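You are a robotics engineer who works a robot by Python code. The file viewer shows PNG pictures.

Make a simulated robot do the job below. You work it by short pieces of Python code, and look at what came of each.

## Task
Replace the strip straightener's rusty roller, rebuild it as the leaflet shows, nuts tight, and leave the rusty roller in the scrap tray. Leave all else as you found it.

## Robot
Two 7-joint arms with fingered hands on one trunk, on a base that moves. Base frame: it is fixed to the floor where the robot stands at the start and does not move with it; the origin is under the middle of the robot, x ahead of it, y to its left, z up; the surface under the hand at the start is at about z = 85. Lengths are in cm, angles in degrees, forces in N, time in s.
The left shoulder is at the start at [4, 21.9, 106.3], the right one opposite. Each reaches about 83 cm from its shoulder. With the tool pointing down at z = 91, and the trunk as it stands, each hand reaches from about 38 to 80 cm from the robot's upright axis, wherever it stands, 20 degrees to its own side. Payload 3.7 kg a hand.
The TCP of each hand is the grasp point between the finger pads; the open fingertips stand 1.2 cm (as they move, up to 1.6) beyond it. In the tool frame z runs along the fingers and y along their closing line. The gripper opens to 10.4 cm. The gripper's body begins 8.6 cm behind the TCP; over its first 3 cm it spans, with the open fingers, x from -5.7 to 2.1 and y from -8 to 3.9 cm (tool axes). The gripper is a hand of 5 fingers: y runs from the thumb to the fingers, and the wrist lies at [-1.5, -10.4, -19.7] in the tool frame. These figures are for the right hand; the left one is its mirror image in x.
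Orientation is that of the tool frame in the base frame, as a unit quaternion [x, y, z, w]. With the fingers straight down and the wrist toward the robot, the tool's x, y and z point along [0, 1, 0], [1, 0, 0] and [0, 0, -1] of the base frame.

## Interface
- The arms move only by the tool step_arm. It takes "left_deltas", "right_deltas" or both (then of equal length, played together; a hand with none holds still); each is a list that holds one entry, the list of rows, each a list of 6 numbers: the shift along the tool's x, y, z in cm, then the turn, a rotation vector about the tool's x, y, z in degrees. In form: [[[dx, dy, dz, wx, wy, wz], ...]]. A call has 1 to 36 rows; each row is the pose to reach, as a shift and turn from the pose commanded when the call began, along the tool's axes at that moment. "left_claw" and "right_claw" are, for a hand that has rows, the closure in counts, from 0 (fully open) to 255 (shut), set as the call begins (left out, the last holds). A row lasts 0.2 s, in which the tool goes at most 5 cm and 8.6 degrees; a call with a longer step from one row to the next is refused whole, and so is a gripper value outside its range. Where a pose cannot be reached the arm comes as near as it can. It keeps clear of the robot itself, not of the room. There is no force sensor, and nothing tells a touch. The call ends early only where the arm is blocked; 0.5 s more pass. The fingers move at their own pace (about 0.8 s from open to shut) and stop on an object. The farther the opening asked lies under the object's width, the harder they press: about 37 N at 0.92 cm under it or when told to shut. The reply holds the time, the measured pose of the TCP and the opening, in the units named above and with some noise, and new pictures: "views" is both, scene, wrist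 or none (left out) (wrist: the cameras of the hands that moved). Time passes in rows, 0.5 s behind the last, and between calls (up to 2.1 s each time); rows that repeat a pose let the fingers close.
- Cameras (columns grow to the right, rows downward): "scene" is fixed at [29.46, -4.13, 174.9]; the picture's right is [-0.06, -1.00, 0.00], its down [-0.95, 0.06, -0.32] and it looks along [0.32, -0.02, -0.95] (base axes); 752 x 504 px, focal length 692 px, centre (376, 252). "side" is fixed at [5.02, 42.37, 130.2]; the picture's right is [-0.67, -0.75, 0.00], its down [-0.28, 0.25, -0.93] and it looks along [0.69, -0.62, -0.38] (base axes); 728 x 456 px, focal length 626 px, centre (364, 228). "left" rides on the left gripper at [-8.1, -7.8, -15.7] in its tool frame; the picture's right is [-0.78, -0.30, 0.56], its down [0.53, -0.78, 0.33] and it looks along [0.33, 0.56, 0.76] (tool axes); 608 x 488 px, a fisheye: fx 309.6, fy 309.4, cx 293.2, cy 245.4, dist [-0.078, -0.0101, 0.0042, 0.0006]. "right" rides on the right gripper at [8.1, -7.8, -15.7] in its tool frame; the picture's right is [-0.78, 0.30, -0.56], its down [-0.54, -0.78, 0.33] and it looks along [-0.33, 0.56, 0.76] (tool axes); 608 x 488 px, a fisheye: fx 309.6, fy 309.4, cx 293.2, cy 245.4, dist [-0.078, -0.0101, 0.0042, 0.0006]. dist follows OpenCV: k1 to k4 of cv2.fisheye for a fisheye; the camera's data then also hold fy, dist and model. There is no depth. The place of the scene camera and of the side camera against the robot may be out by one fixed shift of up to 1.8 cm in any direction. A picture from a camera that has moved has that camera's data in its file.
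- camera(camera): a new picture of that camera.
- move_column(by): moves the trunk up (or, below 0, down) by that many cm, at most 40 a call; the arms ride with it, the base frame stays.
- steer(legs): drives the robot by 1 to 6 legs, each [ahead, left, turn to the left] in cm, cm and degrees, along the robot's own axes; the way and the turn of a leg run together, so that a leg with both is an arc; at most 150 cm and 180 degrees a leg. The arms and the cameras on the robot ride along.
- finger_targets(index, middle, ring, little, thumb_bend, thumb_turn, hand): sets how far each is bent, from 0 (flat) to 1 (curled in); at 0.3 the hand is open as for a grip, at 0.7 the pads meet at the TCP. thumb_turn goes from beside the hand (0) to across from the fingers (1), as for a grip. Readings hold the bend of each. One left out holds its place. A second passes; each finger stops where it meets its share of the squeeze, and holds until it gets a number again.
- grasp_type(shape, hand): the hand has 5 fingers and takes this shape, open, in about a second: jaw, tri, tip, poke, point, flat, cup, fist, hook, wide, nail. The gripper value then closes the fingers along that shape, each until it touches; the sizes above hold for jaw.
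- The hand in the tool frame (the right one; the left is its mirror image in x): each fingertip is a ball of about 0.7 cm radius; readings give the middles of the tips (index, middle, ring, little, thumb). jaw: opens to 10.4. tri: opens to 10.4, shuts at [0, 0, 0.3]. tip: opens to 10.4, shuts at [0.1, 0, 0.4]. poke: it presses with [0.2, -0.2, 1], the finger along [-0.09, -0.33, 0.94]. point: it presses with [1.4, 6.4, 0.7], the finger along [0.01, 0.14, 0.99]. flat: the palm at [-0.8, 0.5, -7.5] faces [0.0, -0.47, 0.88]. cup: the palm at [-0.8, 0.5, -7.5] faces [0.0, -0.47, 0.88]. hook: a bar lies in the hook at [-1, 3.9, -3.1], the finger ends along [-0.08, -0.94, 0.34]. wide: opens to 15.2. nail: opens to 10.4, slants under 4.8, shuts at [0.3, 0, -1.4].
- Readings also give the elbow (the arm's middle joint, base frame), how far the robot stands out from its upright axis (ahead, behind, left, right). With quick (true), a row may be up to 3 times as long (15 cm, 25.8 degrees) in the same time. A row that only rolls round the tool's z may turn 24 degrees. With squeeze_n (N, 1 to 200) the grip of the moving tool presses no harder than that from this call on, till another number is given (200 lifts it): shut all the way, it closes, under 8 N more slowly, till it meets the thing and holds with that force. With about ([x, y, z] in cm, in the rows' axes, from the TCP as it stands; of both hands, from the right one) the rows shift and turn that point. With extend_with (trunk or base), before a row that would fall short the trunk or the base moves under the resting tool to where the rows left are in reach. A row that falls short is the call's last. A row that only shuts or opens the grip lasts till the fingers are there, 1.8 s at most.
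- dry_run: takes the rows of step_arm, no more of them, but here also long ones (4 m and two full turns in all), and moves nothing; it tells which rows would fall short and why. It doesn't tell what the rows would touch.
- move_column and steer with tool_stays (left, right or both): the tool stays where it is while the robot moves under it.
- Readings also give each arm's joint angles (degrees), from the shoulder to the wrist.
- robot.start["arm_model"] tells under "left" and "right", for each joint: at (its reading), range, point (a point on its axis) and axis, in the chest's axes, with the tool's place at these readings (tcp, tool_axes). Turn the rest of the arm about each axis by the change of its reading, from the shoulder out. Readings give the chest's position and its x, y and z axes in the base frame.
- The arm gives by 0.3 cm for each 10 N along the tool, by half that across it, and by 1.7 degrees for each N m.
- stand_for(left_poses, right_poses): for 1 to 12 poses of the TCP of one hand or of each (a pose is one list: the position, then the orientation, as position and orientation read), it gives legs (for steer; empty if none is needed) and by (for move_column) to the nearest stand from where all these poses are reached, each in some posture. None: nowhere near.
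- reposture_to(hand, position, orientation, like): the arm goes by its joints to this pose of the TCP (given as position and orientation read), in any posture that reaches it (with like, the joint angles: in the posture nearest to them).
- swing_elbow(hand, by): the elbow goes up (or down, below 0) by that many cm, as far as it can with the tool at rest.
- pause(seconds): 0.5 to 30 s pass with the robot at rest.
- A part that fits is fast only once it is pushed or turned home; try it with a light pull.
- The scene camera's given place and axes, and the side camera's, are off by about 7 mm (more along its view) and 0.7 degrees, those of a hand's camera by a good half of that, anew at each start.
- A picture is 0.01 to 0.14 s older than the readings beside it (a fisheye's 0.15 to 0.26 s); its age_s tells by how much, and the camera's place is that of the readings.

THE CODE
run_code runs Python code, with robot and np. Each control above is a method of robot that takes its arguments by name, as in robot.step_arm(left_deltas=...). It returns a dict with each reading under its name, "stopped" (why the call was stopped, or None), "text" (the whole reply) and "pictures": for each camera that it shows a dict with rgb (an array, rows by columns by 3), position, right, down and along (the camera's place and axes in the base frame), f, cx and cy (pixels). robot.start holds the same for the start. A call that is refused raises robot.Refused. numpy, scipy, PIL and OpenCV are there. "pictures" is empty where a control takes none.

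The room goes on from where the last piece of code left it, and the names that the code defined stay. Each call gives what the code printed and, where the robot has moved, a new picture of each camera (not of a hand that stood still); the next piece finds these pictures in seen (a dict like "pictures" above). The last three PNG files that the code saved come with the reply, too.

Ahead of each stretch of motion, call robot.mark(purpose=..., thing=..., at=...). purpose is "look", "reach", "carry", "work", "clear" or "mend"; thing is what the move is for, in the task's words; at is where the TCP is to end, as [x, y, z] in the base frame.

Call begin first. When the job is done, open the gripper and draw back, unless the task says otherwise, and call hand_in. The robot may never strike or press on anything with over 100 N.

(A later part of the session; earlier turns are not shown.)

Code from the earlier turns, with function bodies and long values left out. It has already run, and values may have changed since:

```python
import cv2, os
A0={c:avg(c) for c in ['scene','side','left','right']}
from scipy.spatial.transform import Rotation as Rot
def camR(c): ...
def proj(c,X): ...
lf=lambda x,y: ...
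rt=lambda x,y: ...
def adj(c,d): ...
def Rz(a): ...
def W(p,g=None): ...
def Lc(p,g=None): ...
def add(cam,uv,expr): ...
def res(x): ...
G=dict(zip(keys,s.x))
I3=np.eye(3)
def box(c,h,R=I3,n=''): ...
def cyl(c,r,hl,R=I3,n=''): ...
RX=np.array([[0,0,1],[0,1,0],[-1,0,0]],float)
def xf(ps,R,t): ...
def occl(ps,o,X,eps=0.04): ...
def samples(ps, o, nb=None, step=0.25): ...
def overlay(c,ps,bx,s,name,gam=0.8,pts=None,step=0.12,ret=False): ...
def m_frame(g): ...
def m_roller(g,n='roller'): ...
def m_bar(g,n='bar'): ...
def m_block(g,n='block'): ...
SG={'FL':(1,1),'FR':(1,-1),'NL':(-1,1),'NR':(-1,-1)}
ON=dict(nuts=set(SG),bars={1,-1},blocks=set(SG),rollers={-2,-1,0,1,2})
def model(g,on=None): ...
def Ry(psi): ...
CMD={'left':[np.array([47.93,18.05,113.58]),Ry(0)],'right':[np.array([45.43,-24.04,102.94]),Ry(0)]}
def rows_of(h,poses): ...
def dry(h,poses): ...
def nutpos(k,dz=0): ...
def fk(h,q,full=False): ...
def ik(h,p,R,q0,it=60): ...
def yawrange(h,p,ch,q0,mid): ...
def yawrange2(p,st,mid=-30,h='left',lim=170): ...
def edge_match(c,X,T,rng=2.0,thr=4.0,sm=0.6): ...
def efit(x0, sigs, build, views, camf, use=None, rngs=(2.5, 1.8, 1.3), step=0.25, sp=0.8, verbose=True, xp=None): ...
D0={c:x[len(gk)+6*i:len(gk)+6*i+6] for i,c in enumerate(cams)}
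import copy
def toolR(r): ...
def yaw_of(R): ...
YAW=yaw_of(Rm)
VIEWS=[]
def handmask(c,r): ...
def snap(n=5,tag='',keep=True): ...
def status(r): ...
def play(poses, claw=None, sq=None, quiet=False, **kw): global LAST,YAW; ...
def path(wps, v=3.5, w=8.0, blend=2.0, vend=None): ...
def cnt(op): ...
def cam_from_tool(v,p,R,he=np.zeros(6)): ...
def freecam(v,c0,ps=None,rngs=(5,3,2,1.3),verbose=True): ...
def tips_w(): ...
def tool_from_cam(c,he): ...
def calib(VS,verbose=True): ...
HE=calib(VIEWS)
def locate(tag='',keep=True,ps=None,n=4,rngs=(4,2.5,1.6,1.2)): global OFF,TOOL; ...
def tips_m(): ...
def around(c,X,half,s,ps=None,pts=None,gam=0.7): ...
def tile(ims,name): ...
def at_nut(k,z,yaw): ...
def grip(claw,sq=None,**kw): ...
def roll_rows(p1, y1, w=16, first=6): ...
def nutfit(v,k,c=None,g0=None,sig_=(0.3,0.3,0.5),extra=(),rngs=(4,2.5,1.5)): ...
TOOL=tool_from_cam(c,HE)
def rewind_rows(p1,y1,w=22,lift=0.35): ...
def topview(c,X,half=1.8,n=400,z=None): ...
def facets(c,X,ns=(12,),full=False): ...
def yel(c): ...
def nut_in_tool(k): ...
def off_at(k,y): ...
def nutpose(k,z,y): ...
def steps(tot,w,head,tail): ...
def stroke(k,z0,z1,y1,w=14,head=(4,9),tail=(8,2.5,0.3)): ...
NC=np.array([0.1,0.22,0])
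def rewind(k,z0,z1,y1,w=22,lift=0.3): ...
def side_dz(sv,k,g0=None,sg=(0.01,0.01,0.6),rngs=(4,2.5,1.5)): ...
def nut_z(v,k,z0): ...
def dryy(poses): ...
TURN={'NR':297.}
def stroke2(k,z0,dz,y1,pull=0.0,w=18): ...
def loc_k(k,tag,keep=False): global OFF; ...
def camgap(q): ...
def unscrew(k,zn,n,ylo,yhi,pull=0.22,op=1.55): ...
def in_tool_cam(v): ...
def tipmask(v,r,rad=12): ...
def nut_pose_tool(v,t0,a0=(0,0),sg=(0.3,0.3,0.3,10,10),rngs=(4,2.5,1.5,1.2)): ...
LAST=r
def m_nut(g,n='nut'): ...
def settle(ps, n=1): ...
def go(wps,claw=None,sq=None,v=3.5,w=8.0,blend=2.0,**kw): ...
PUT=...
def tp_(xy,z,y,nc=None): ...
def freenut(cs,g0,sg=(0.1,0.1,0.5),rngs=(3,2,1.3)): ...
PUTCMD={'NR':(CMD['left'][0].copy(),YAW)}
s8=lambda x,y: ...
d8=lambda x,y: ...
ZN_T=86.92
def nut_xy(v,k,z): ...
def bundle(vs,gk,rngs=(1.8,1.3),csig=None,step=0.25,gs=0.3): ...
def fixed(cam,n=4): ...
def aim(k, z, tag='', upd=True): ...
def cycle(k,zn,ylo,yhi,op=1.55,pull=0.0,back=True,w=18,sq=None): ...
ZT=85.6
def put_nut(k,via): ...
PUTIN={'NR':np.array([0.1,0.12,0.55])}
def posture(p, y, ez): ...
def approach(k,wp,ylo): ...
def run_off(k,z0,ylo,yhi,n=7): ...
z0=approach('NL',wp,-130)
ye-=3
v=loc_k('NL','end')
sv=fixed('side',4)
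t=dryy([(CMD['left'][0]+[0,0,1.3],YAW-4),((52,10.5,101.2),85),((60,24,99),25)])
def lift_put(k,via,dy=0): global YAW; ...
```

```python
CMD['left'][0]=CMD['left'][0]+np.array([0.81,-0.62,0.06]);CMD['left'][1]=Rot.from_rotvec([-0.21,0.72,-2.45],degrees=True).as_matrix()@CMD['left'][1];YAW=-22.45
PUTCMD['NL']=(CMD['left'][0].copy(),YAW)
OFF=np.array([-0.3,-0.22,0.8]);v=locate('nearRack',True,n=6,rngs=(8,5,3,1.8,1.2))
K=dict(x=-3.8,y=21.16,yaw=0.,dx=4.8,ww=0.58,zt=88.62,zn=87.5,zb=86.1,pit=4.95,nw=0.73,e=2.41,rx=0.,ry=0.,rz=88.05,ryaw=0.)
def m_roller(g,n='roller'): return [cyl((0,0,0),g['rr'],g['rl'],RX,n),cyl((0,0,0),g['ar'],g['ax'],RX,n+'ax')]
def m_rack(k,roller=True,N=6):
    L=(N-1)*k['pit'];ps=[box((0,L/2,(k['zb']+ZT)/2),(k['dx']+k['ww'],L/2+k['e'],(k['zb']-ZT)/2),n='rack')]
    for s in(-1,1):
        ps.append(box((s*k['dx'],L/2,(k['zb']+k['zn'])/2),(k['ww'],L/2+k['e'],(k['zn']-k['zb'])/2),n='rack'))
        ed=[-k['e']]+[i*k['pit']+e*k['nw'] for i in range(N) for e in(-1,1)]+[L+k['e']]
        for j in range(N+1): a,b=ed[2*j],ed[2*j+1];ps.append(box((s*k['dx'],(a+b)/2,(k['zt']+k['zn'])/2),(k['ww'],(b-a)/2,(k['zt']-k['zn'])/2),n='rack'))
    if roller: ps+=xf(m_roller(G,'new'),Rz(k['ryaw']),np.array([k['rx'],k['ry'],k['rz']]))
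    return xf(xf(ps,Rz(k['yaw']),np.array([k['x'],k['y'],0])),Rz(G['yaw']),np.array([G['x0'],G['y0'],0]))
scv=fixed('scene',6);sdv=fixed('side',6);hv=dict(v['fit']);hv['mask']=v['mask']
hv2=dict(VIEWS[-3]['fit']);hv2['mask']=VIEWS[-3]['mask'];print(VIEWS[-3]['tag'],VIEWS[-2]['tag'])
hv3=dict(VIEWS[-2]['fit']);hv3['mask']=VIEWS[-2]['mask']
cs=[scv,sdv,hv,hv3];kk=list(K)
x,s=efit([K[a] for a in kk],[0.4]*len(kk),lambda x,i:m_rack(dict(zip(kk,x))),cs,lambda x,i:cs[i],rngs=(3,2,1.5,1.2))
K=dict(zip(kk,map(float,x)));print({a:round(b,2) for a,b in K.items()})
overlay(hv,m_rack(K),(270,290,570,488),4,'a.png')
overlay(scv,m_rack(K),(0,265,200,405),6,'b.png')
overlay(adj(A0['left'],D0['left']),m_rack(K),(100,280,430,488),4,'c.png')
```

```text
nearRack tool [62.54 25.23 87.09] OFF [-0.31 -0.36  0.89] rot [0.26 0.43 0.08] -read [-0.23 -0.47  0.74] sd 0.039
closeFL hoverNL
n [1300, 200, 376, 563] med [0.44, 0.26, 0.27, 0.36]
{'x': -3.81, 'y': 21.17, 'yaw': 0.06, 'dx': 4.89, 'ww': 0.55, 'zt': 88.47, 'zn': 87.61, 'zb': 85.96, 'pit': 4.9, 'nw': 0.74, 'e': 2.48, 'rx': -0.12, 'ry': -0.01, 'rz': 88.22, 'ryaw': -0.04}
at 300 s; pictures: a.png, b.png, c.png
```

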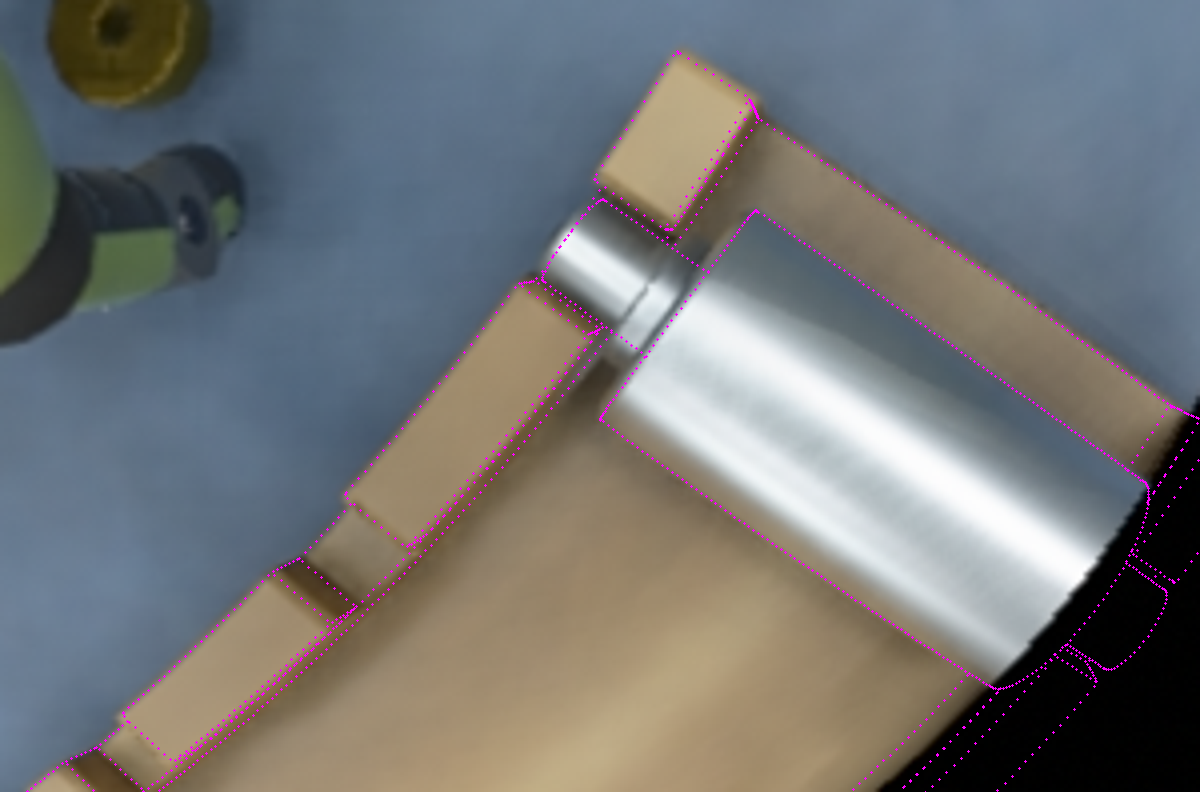

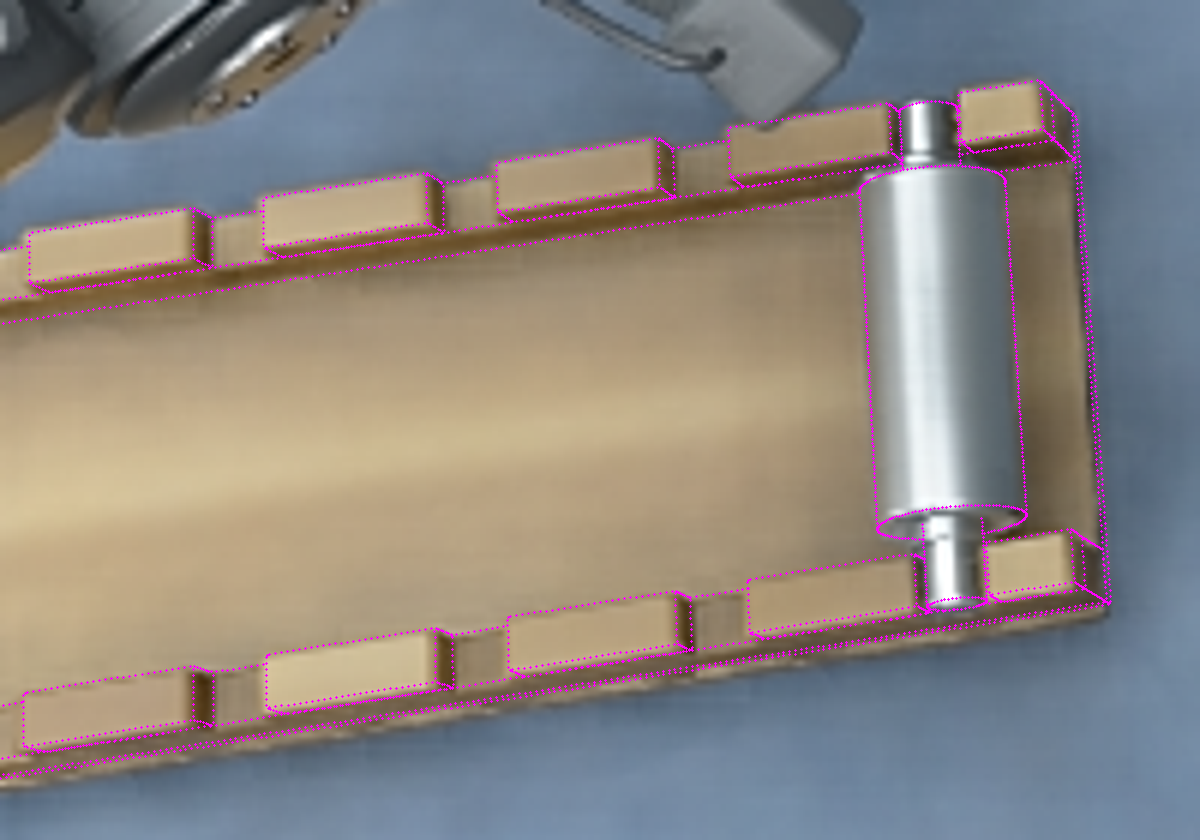

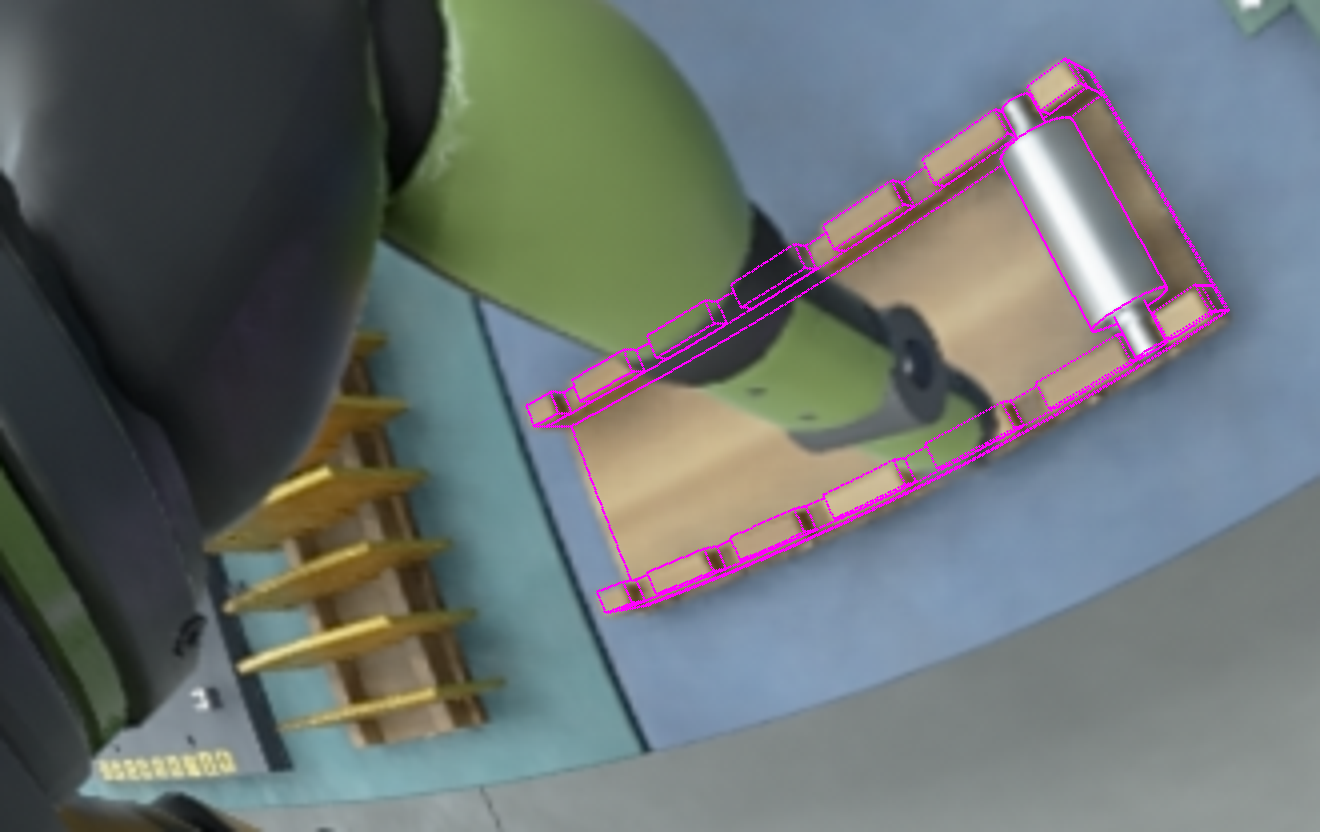

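```python
def m_studs(g):
    return [cyl((a*g['dx'],b*g['dy'],g['zt']-g['bh']+0.9),0.3,0.9,n='stud') for a,b in SG.values()]
_model=model
def model(g,on=None):
    on=on or ON
    return _model(g,on)+xf(m_studs(g),Rz(g['yaw']),np.array([g['x0'],g['y0'],0]))
def tgt(Xm,y,inh=(0,0,0)): return (np.array(Xm,float)-OFF-Ry(y)@np.array(inh,float),float(y))
OFF=np.array([-0.25,0.0,0.75]);YB=G['yaw'];BC=(0,0.05,0)
p0=CMD['left'][0].copy()
robot.mark(purpose='reach',thing='near bar',at=[float(a) for a in tgt(W((-G['dx'],0,96.42)),YB,BC)[0]])
wp=[(p0+[0,0,5],-20),((60,22,99),-12),((54,9,102),0),tgt(W((-G['dx'],0,99.3)),YB,BC)]
t=dryy(wp);assert 'every' in t,t
r=go(wp,cnt(3.4),v=4,w=8.3,blend=2.5);print(r['left_elbow'],r['left_fingertips'])
v=locate('hoverNB',True,rngs=(6,4,2.5,1.6,1.2))
overlay(v['fit'],model(G),(150,130,450,430),3.5,'a.png',pts=tips_m())
```

```text
t 303.0 stop None pos [51.01, 1.37, 98.58] err [-0.21  0.16  0.03] rot [ 0.08  0.08 -0.3 ] yaw 5.7 open 3.17
[44.96, 30.09, 125.12] [[-0.94, 2.46, 0.39], [0.78, 2.44, 0.43], [2.46, -0.66, -5.6], [3.68, -0.77, -6.24], [-0.02, -2.41, 0.32]]
hoverNB tool [51.03  1.22 99.1 ] OFF [-0.19  0.01  0.55] rot [-0.   -0.12 -0.26] -read [ 0.02 -0.15  0.52] sd 0.034
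at 303 s; pictures: scene, left, side, a.png
```

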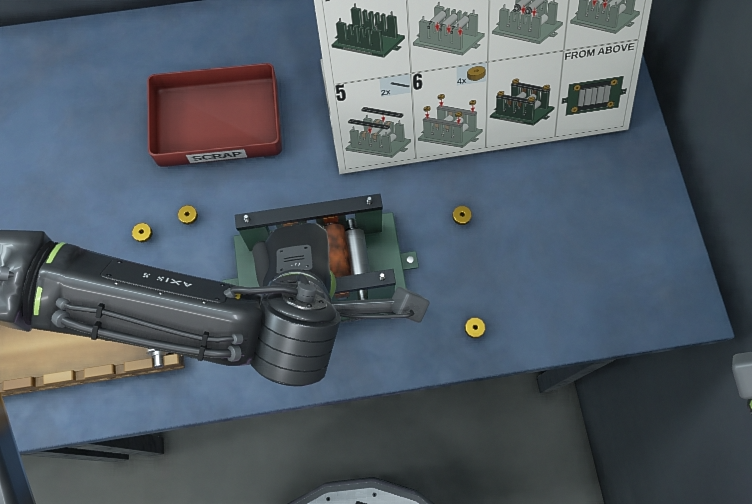

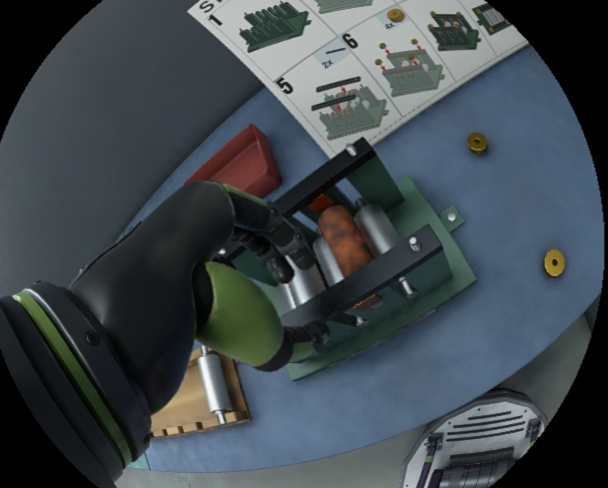

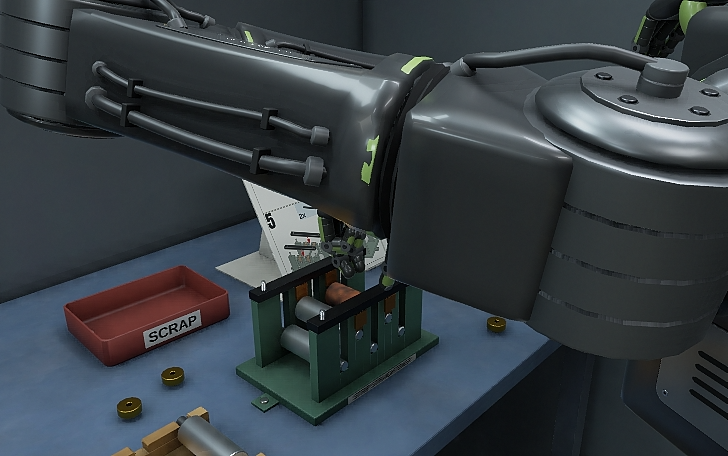

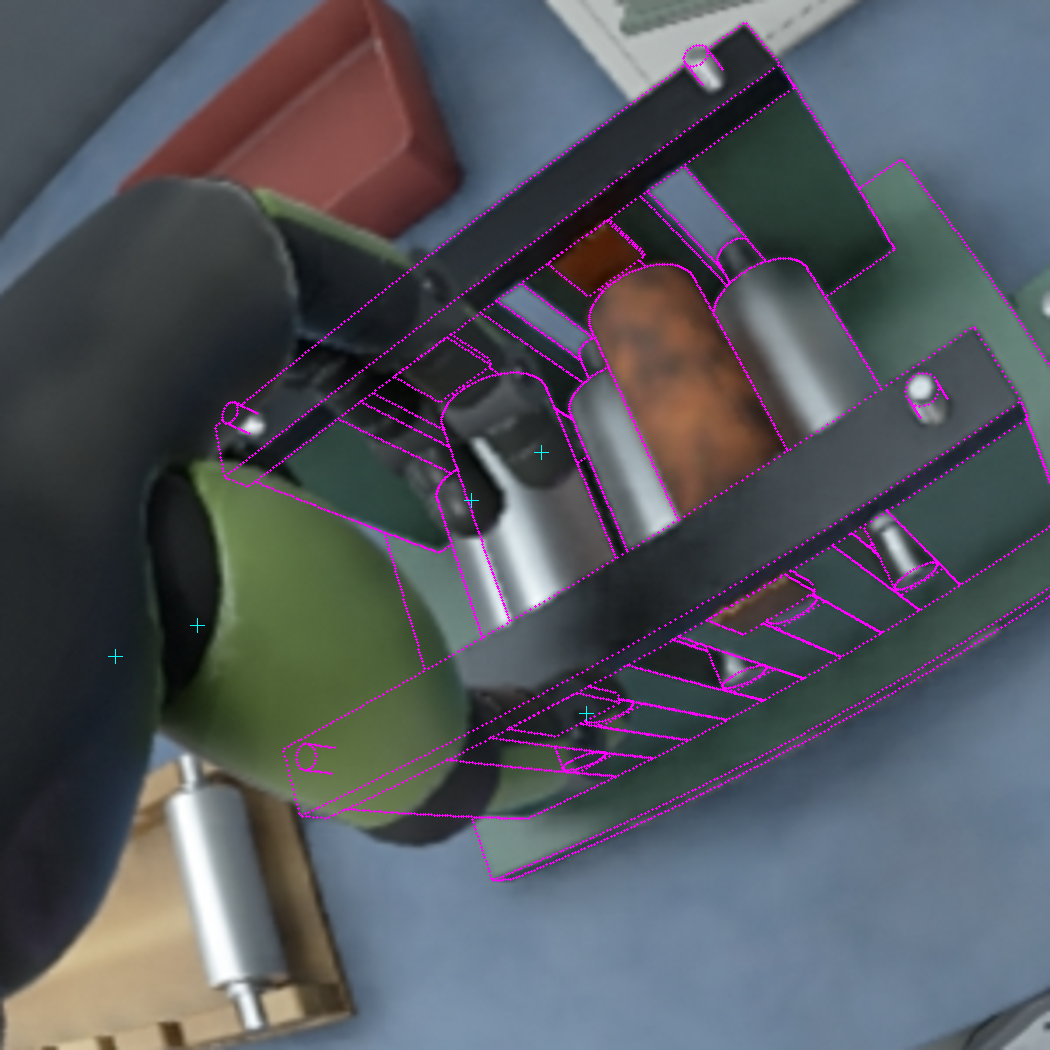

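```python
CMD['left'][1]=Rz(-0.3)@CMD['left'][1];YAW-=0.3
OFF=np.array([-0.2,0.01,0.57])
r=go([tgt(W((-G['dx'],0,96.42)),YB,BC)],v=1.5)
r=grip(cnt(1.1))
v=locate('gripNB',True);GRIPBAR={-1:(TOOL,copy.deepcopy(CMD['left']),v)}
def bar_in_tool(s): return (W((s*G['dx'],0,G['zt']))-TOOL[0])@TOOL[1]
print(bar_in_tool(-1))
sv=fixed('side')
tile([around(v['fit'],W((-G['dx'],-2,96.3)),100,3,model(G),tips_m()),around(sv,W((-G['dx'],2,96.3)),50,6,None,tips_m())],'a.png')
```

```text
t 304.3 stop None pos [51.02, 1.28, 95.92] err [-0.15  0.08  0.07] rot [0.07 0.25 0.27] yaw 5.7 open 3.17
t 305.6 stop None pos [51.01, 1.27, 95.88] err [-0.16  0.07  0.03] rot [0.07 0.25 0.27] yaw 5.7 open 1.4
   tips [[-0.95, 1.16, 0.4], [0.84, 1.29, 0.26], [0.02, -1.55, 0.25]]
gripNB tool [51.05  1.34 96.43] OFF [-0.12  0.14  0.58] rot [0.01 0.19 0.25] -read [0.04 0.07 0.55] sd 0.028
[-0.119405   -0.04063513 -0.12251192]
at 306 s; pictures: scene, left, side, a.png
```

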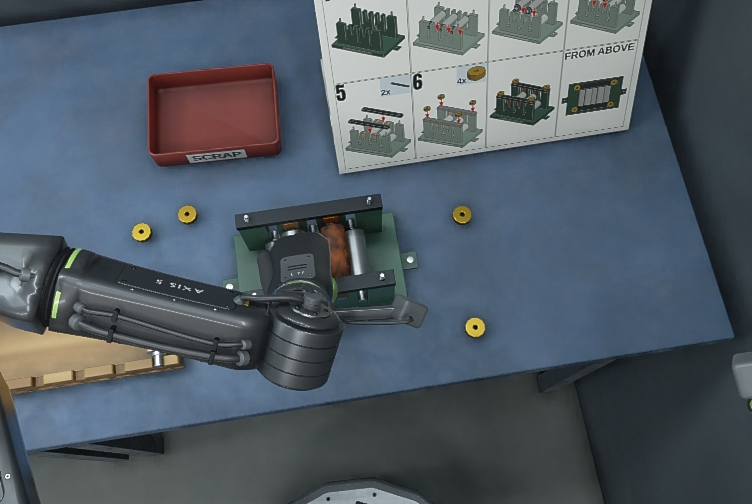

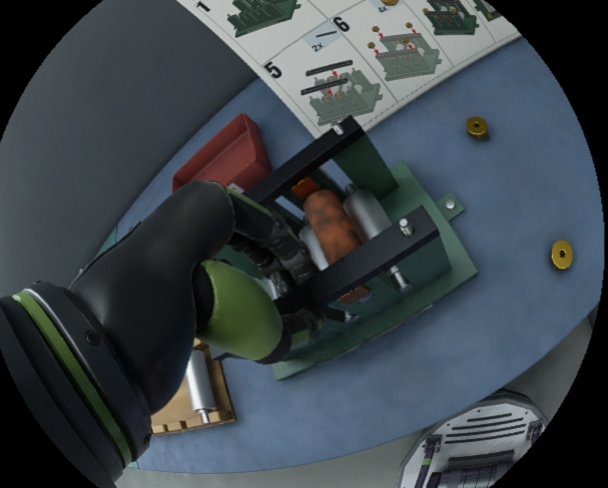

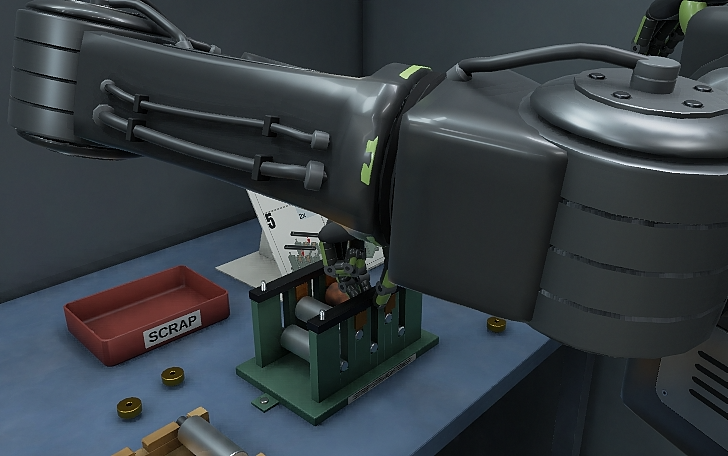

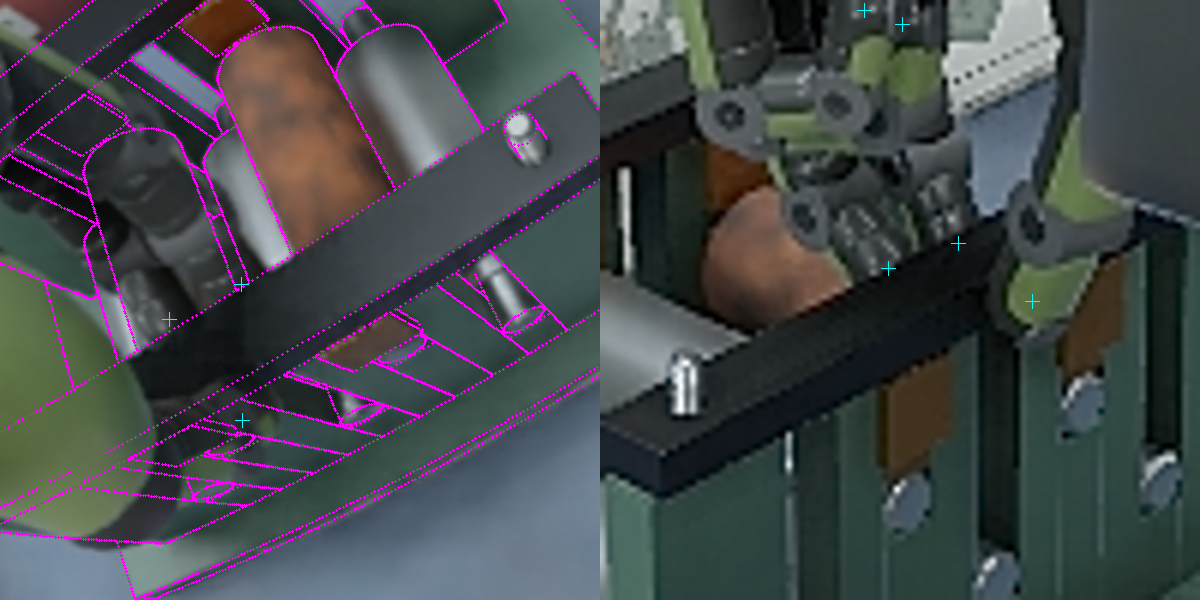

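```python
def rackpos(X,Y,z): return W(np.array([K['x'],K['y'],0])+Rz(K['yaw'])@np.array([X,Y,z]))
BARY={-1:3.5*K['pit'],1:2.5*K['pit']}
robot.mark(purpose='carry',thing='near bar',at=[float(a) for a in rackpos(0,BARY[-1],88.7)])
p0=CMD['left'][0].copy()
r=play([(p0+[0,0,z],YAW) for z in(0.2,0.6,1.1,1.7,2.3,2.8,2.98,3.0)]);print(r['left_fingertips'])
ON['bars']-={-1}
def m_barh(g,n='T'): return m_bar(g,n)+[cyl((0,s*g['dy'],-0.004),0.35,0.004,n=n) for s in(-1,1)]
RB_T=Ry(0).T   # part axes (X across, Y along, Z up) in the tool frame
def part_fit(v,parts,t0,a0=(0,0,0),sg=(0.3,0.3,0.3,3,3,3),Rp=RB_T,rngs=(4,2.5,1.5,1.2),extra=(),tool=None,step=0.15):
    # pose of a held part in the tool frame; extra = fixed cameras (needs the tool pose)
    c=in_tool_cam(v);c['mask']=v['mask'];cs=[c]
    for e in extra:
        q=dict(e);q['position']=(e['position']-tool[0])@tool[1];q['right'],q['down'],q['along']=(tool[1].T@camR(e)).T;cs.append(q)
    b=lambda x,i:xf(parts,Rot.from_rotvec(x[3:],degrees=True).as_matrix()@Rp,x[:3])
    x,s=efit(np.r_[t0,a0],sg,b,cs,lambda x,i:cs[i],rngs=rngs,step=step,verbose=False,sp=0.6)
    return x,s,cs,b(x,0)
def barmask(v):
    m=np.zeros((488,608),np.uint8)
    cv2.fillPoly(m,[np.array([(0,280),(70,255),(150,195),(195,172),(240,180),(262,215),(245,262),(285,300),(290,350),(250,375),(200,385),(150,450),(130,488),(0,488)])],1)
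    return (m>0)|tipmask(v,v['r'],13)
v=loc=locate('liftNB',False);v['mask']=barmask(v);sv=fixed('side')
xb,s,cs,ps=part_fit(v,m_barh(G),[-0.12,-0.04,-0.12]);print(xb.round(2),s.round(2))
overlay(cs[0],ps,(230,180,470,380),4.5,'a.png')
tile([around(sv,W((-G['dx'],2,97.5)),80,6,xf(ps,TOOL[1],TOOL[0]))],'b.png')
```

```text
t 307.4 stop None pos [50.97, 1.34, 98.86] err [-0.2   0.14  0.01] rot [0.07 0.25 0.27] yaw 5.7 open 1.42
[[-0.95, 1.16, 0.4], [0.86, 1.31, 0.43], [2.57, -0.49, -6.51], [3.73, -0.58, -6.99], [0.02, -1.55, 0.25]]
liftNB tool [51.04  1.34 99.33] OFF [-0.14  0.14  0.48] rot [0.   0.4  0.21] -read [0.07 0.   0.47] sd 0.038
[-0.1  -0.02 -0.    1.24 -0.09  1.34] [0.01 0.06 0.12 0.52 1.04 0.5 ]
at 307 s; pictures: scene, left, side, a.png, b.png
```

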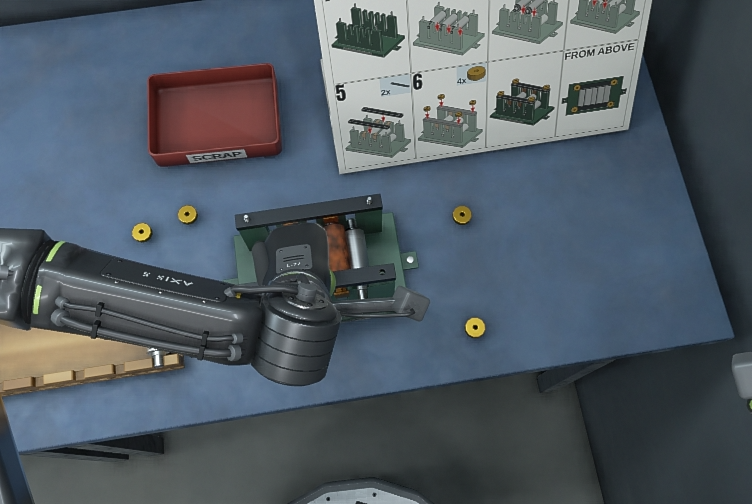

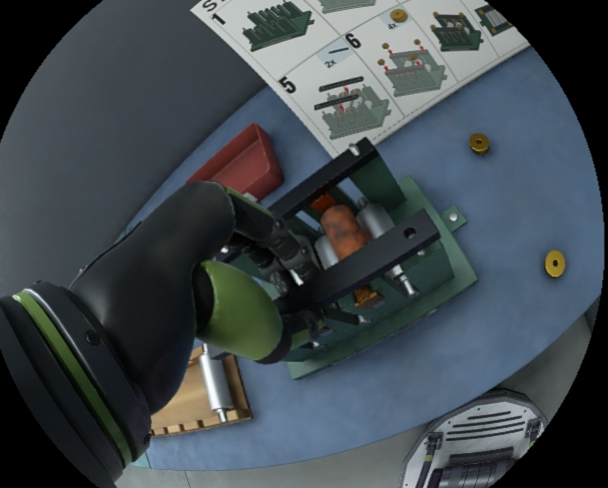

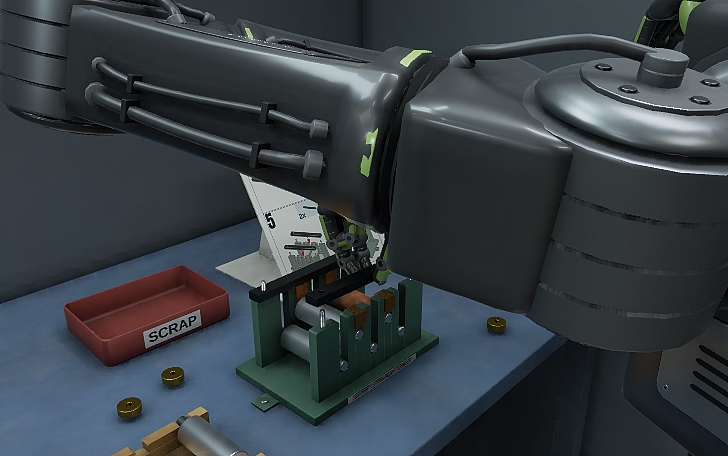

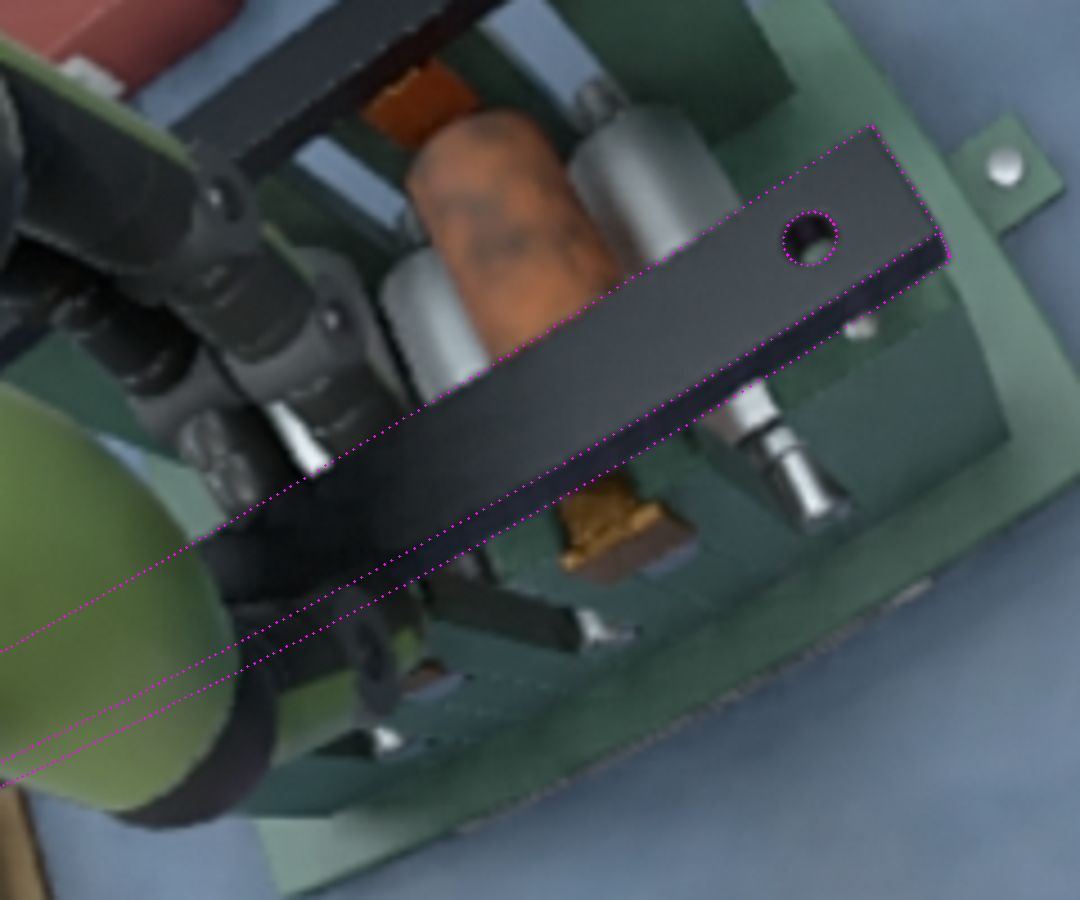

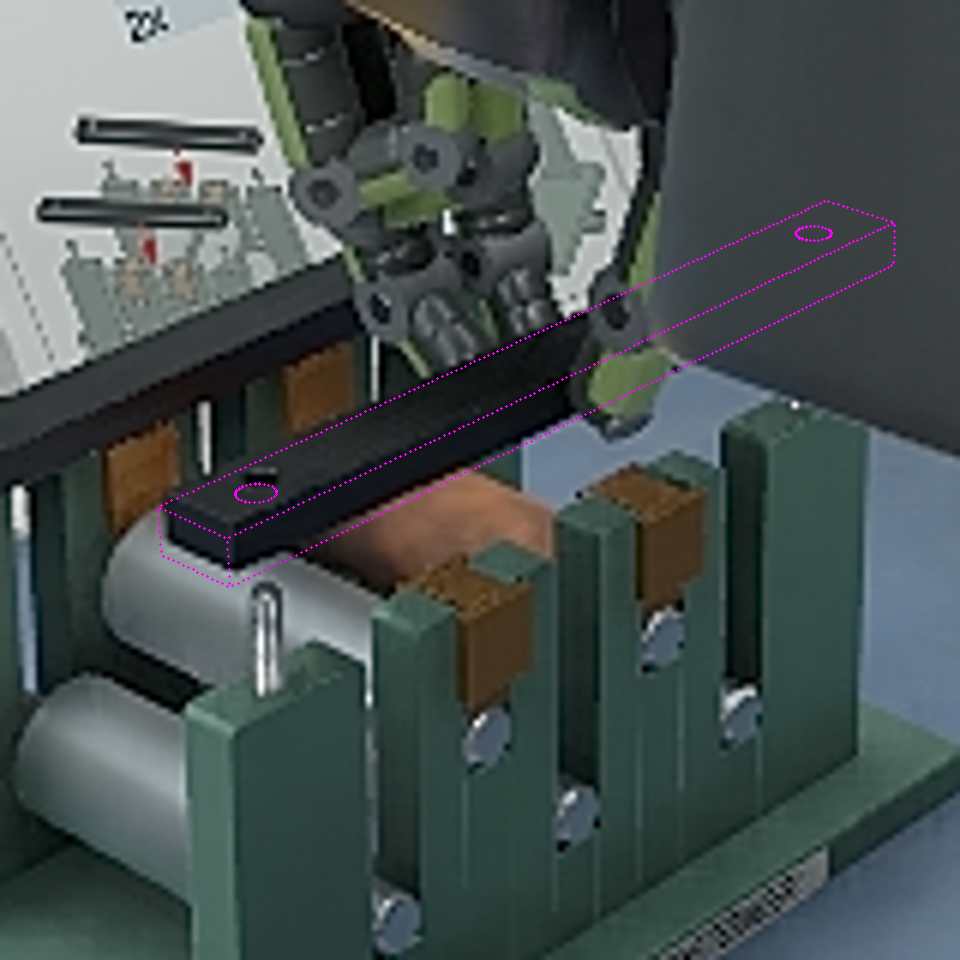

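```python
xb2,s,cs,ps=part_fit(v,m_barh(G),xb[:3],xb[3:],extra=[sv],tool=TOOL);print('with side',xb2.round(2),s.round(2))
YR=G['yaw']+K['yaw']-90;OFF=np.array([-0.22,-0.35,0.55]);INB=np.array([-0.1,-0.02,-0.1])
wp=[((50.5,6,101.5),-5),((49,28,99),-65),tgt(rackpos(0,BARY[-1],K['zt']+G['bh']+4.5),YR,INB),tgt(rackpos(0,BARY[-1],K['zt']+G['bh']+1.2),YR,INB)]
t=dryy(wp);assert 'every' in t,t
r=go(wp,v=3.5,w=7,blend=2.5);print(r['left_elbow'],r['left_fingertips'])
def held_mask(v,ps_tool,grow=5):
    c=in_tool_cam(v);X=samples(ps_tool,c['position'])[0];uv=proj(c,X).astype(np.int32);m=np.zeros((488,608),np.uint8)
    for p_ in ps_tool:
        uv=proj(c,samples([p_],c['position'])[0]).astype(np.int32);cv2.fillPoly(m,[cv2.convexHull(uv)],1)
    return cv2.dilate(m,np.ones((2*grow+1,)*2,np.uint8))>0
def locate2(tag,ps,held=None,keep=False,n=4,rngs=(6,4,2.5,1.6,1.2)):
    global OFF,TOOL
    v=snap(n,tag,keep)
    if held is not None: v['mask']=v['mask']|held_mask(v,held)
    c,x,s=freecam(v,cam_from_tool(v,v['cmd'][0]+OFF,v['cmd'][1],HE),ps=ps,rngs=rngs,verbose=False);v['fit']=c
    p_,R=tool_from_cam(c,HE);TOOL=(p_,R);OFF=p_-v['cmd'][0];v['tool']=TOOL
    print(tag,'tool',p_.round(2),'OFF',OFF.round(2),'rot',Rot.from_matrix(R@v['cmd'][1].T).as_rotvec(degrees=True).round(2),'-read',(p_-LAST['left_position']).round(2),'sd',s[:3].max().round(3))
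    return v
v=locate2('overRack',m_rack(K)+model(G),ps)
v['mask']=barmask(v);xb,s,cs,ps=part_fit(v,m_barh(G),xb2[:3],xb2[3:],sg=(0.2,0.2,0.05,1,1,1));print(xb.round(2))
overlay(v['fit'],m_rack(K)+xf(ps,TOOL[1],TOOL[0]),(150,100,550,480),3,'a.png')
```

```text
with side [-0.1  -0.08 -0.12  0.97  1.22  0.74] [0.01 0.01 0.02 0.38 0.13 0.09]
t 312.2 stop None pos [48.12, 39.85, 89.94] err [-0.38  0.07  0.01] rot [-0.01  0.23  0.64] yaw -84.2 open 1.17
[20.11, 50.83, 117.27] [[-0.95, 1.16, 0.4], [0.89, 1.17, 0.4], [2.5, -0.56, -6.61], [3.73, -0.58, -6.99], [0.02, -1.64, 0.31]]
overRack tool [48.32 39.21 90.69] OFF [-0.18 -0.57  0.77] rot [-0.17  0.37  0.35] -read [ 0.2  -0.64  0.75] sd 0.024
[-0.08 -0.21 -0.1  -0.62  1.39  0.83]
at 312 s; pictures: scene, left, side, a.png
```

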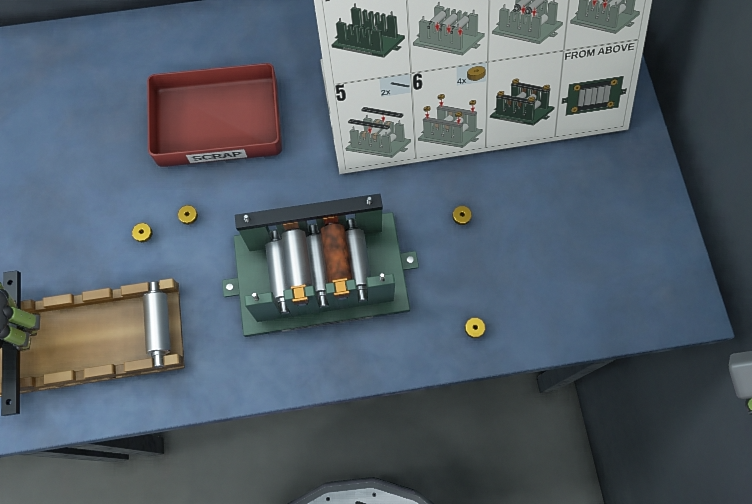

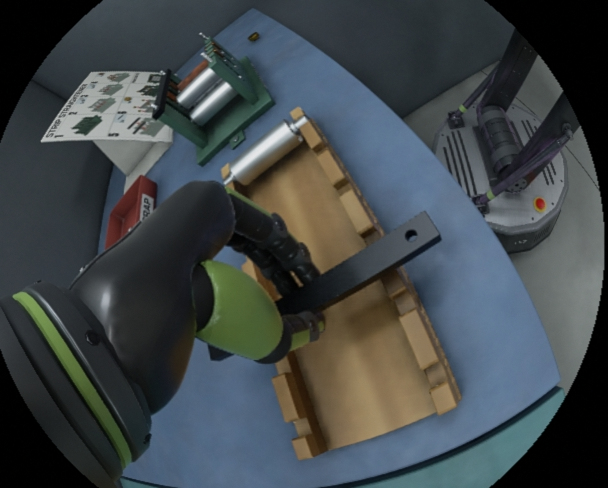

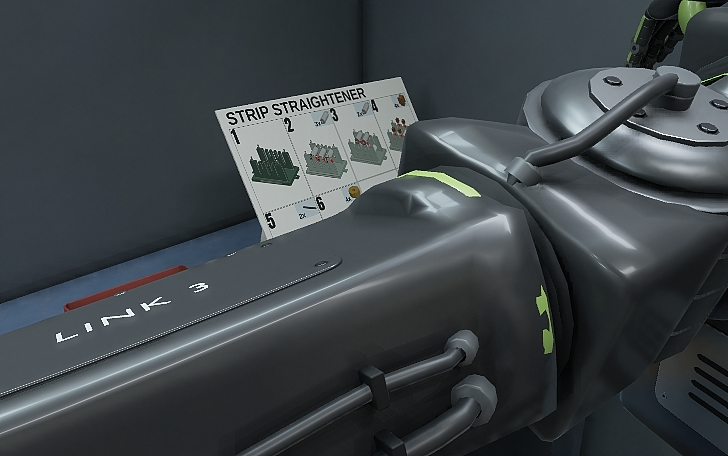

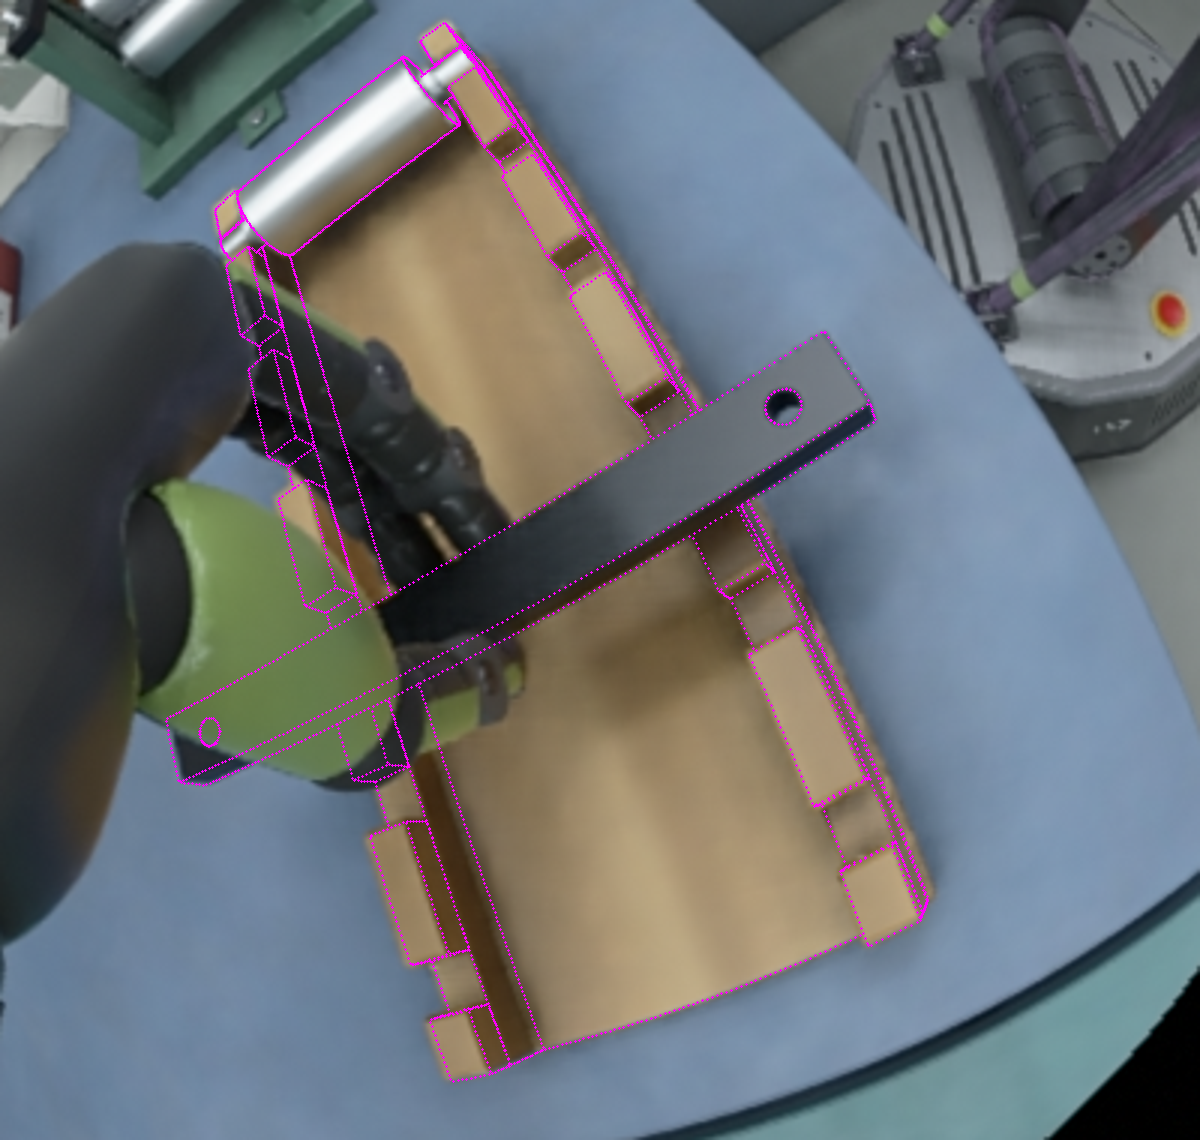

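```python
BARPUT={}
def lower_release(dz,op,thing,dxy=(0,0)):
    p0=CMD['left'][0].copy();d=np.r_[dxy,-dz]
    r=play([(p0+d*f,YAW) for f in(0.4,0.75,0.93,1.0)])
    robot.mark(purpose='clear',thing=thing,at=[float(a) for a in CMD['left'][0]+[0,0,5]])
    return grip(cnt(op))
top=TOOL[0][2]-xb[2];lower_release(top-(K['zt']+G['bh'])+0.04,3.2,'near bar')
v=locate2('barOnRack',m_rack(K)+model(G),ps);v['mask']=barmask(v)
xb,s,cs,ps=part_fit(v,m_barh(G),xb[:3],xb[3:],sg=(0.2,0.2,0.1,1,1,1));print(xb.round(2))
BARPUT[-1]=dict(cmd=copy.deepcopy(CMD['left']),yaw=YAW,off=OFF.copy(),inh=xb.copy(),pos=TOOL[0]+TOOL[1]@xb[:3]);print(BARPUT[-1]['pos'])
overlay(v['fit'],m_rack(K)+xf(ps,TOOL[1],TOOL[0]),(150,100,550,480),2,'a.png')
OFF=np.array([-0.3,0.05,0.6]);p0=CMD['left'][0].copy();BC=(0,-0.1,0)
robot.mark(purpose='reach',thing='far bar',at=[float(a) for a in tgt(W((G['dx'],0,96.42)),YB,BC)[0]])
wp=[(p0+[0,0,4],YAW+3),((51,28,99),-55),((58,9,102),-12),tgt(W((G['dx'],0,99.3)),YB,BC)]
t=dryy(wp);assert 'every' in t,t
r=go(wp,v=4,w=8.3,blend=2.5);print(r['left_elbow'])
v=locate('hoverFB',True,rngs=(6,4,2.5,1.6,1.2))
overlay(v['fit'],model(G),(200,170,520,470),4,'b.png',pts=tips_m())
```

```text
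t 313.5 stop None pos [47.99, 39.75, 88.77] err [-0.51 -0.03  0.3 ] rot [-0.12  0.11  0.64] yaw -84.2 open 1.23
t 314.8 stop None pos [48.18, 39.9, 88.56] err [-0.32  0.12  0.09] rot [-0.01  0.23  0.64] yaw -84.2 open 3.15
   tips [[-0.92, 2.27, 0.37], [0.84, 2.29, 0.29], [-0.03, -2.37, 0.33]]
barOnRack tool [48.3  39.17 89.23] OFF [-0.2  -0.6   0.76] rot [-0.17  0.37  0.35] -read [ 0.12 -0.73  0.67] sd 0.022
[-0.06 -0.16 -0.28 -0.54 -0.23  1.9 ]
[48.22058779 39.32356406 89.50519161]
t 318.8 stop None pos [60.95, 2.29, 98.79] err [-0.05  0.15  0.09] rot [-0.09  0.24  0.19] yaw 5.7 open 3.15
[44.58, 30.95, 124.69]
hoverFB tool [60.68  2.14 99.32] OFF [-0.33  0.    0.62] rot [-0.37  0.3   0.1 ] -read [-0.27 -0.15  0.53] sd 0.025
at 319 s; pictures: scene, left, side, a.png, b.png
```

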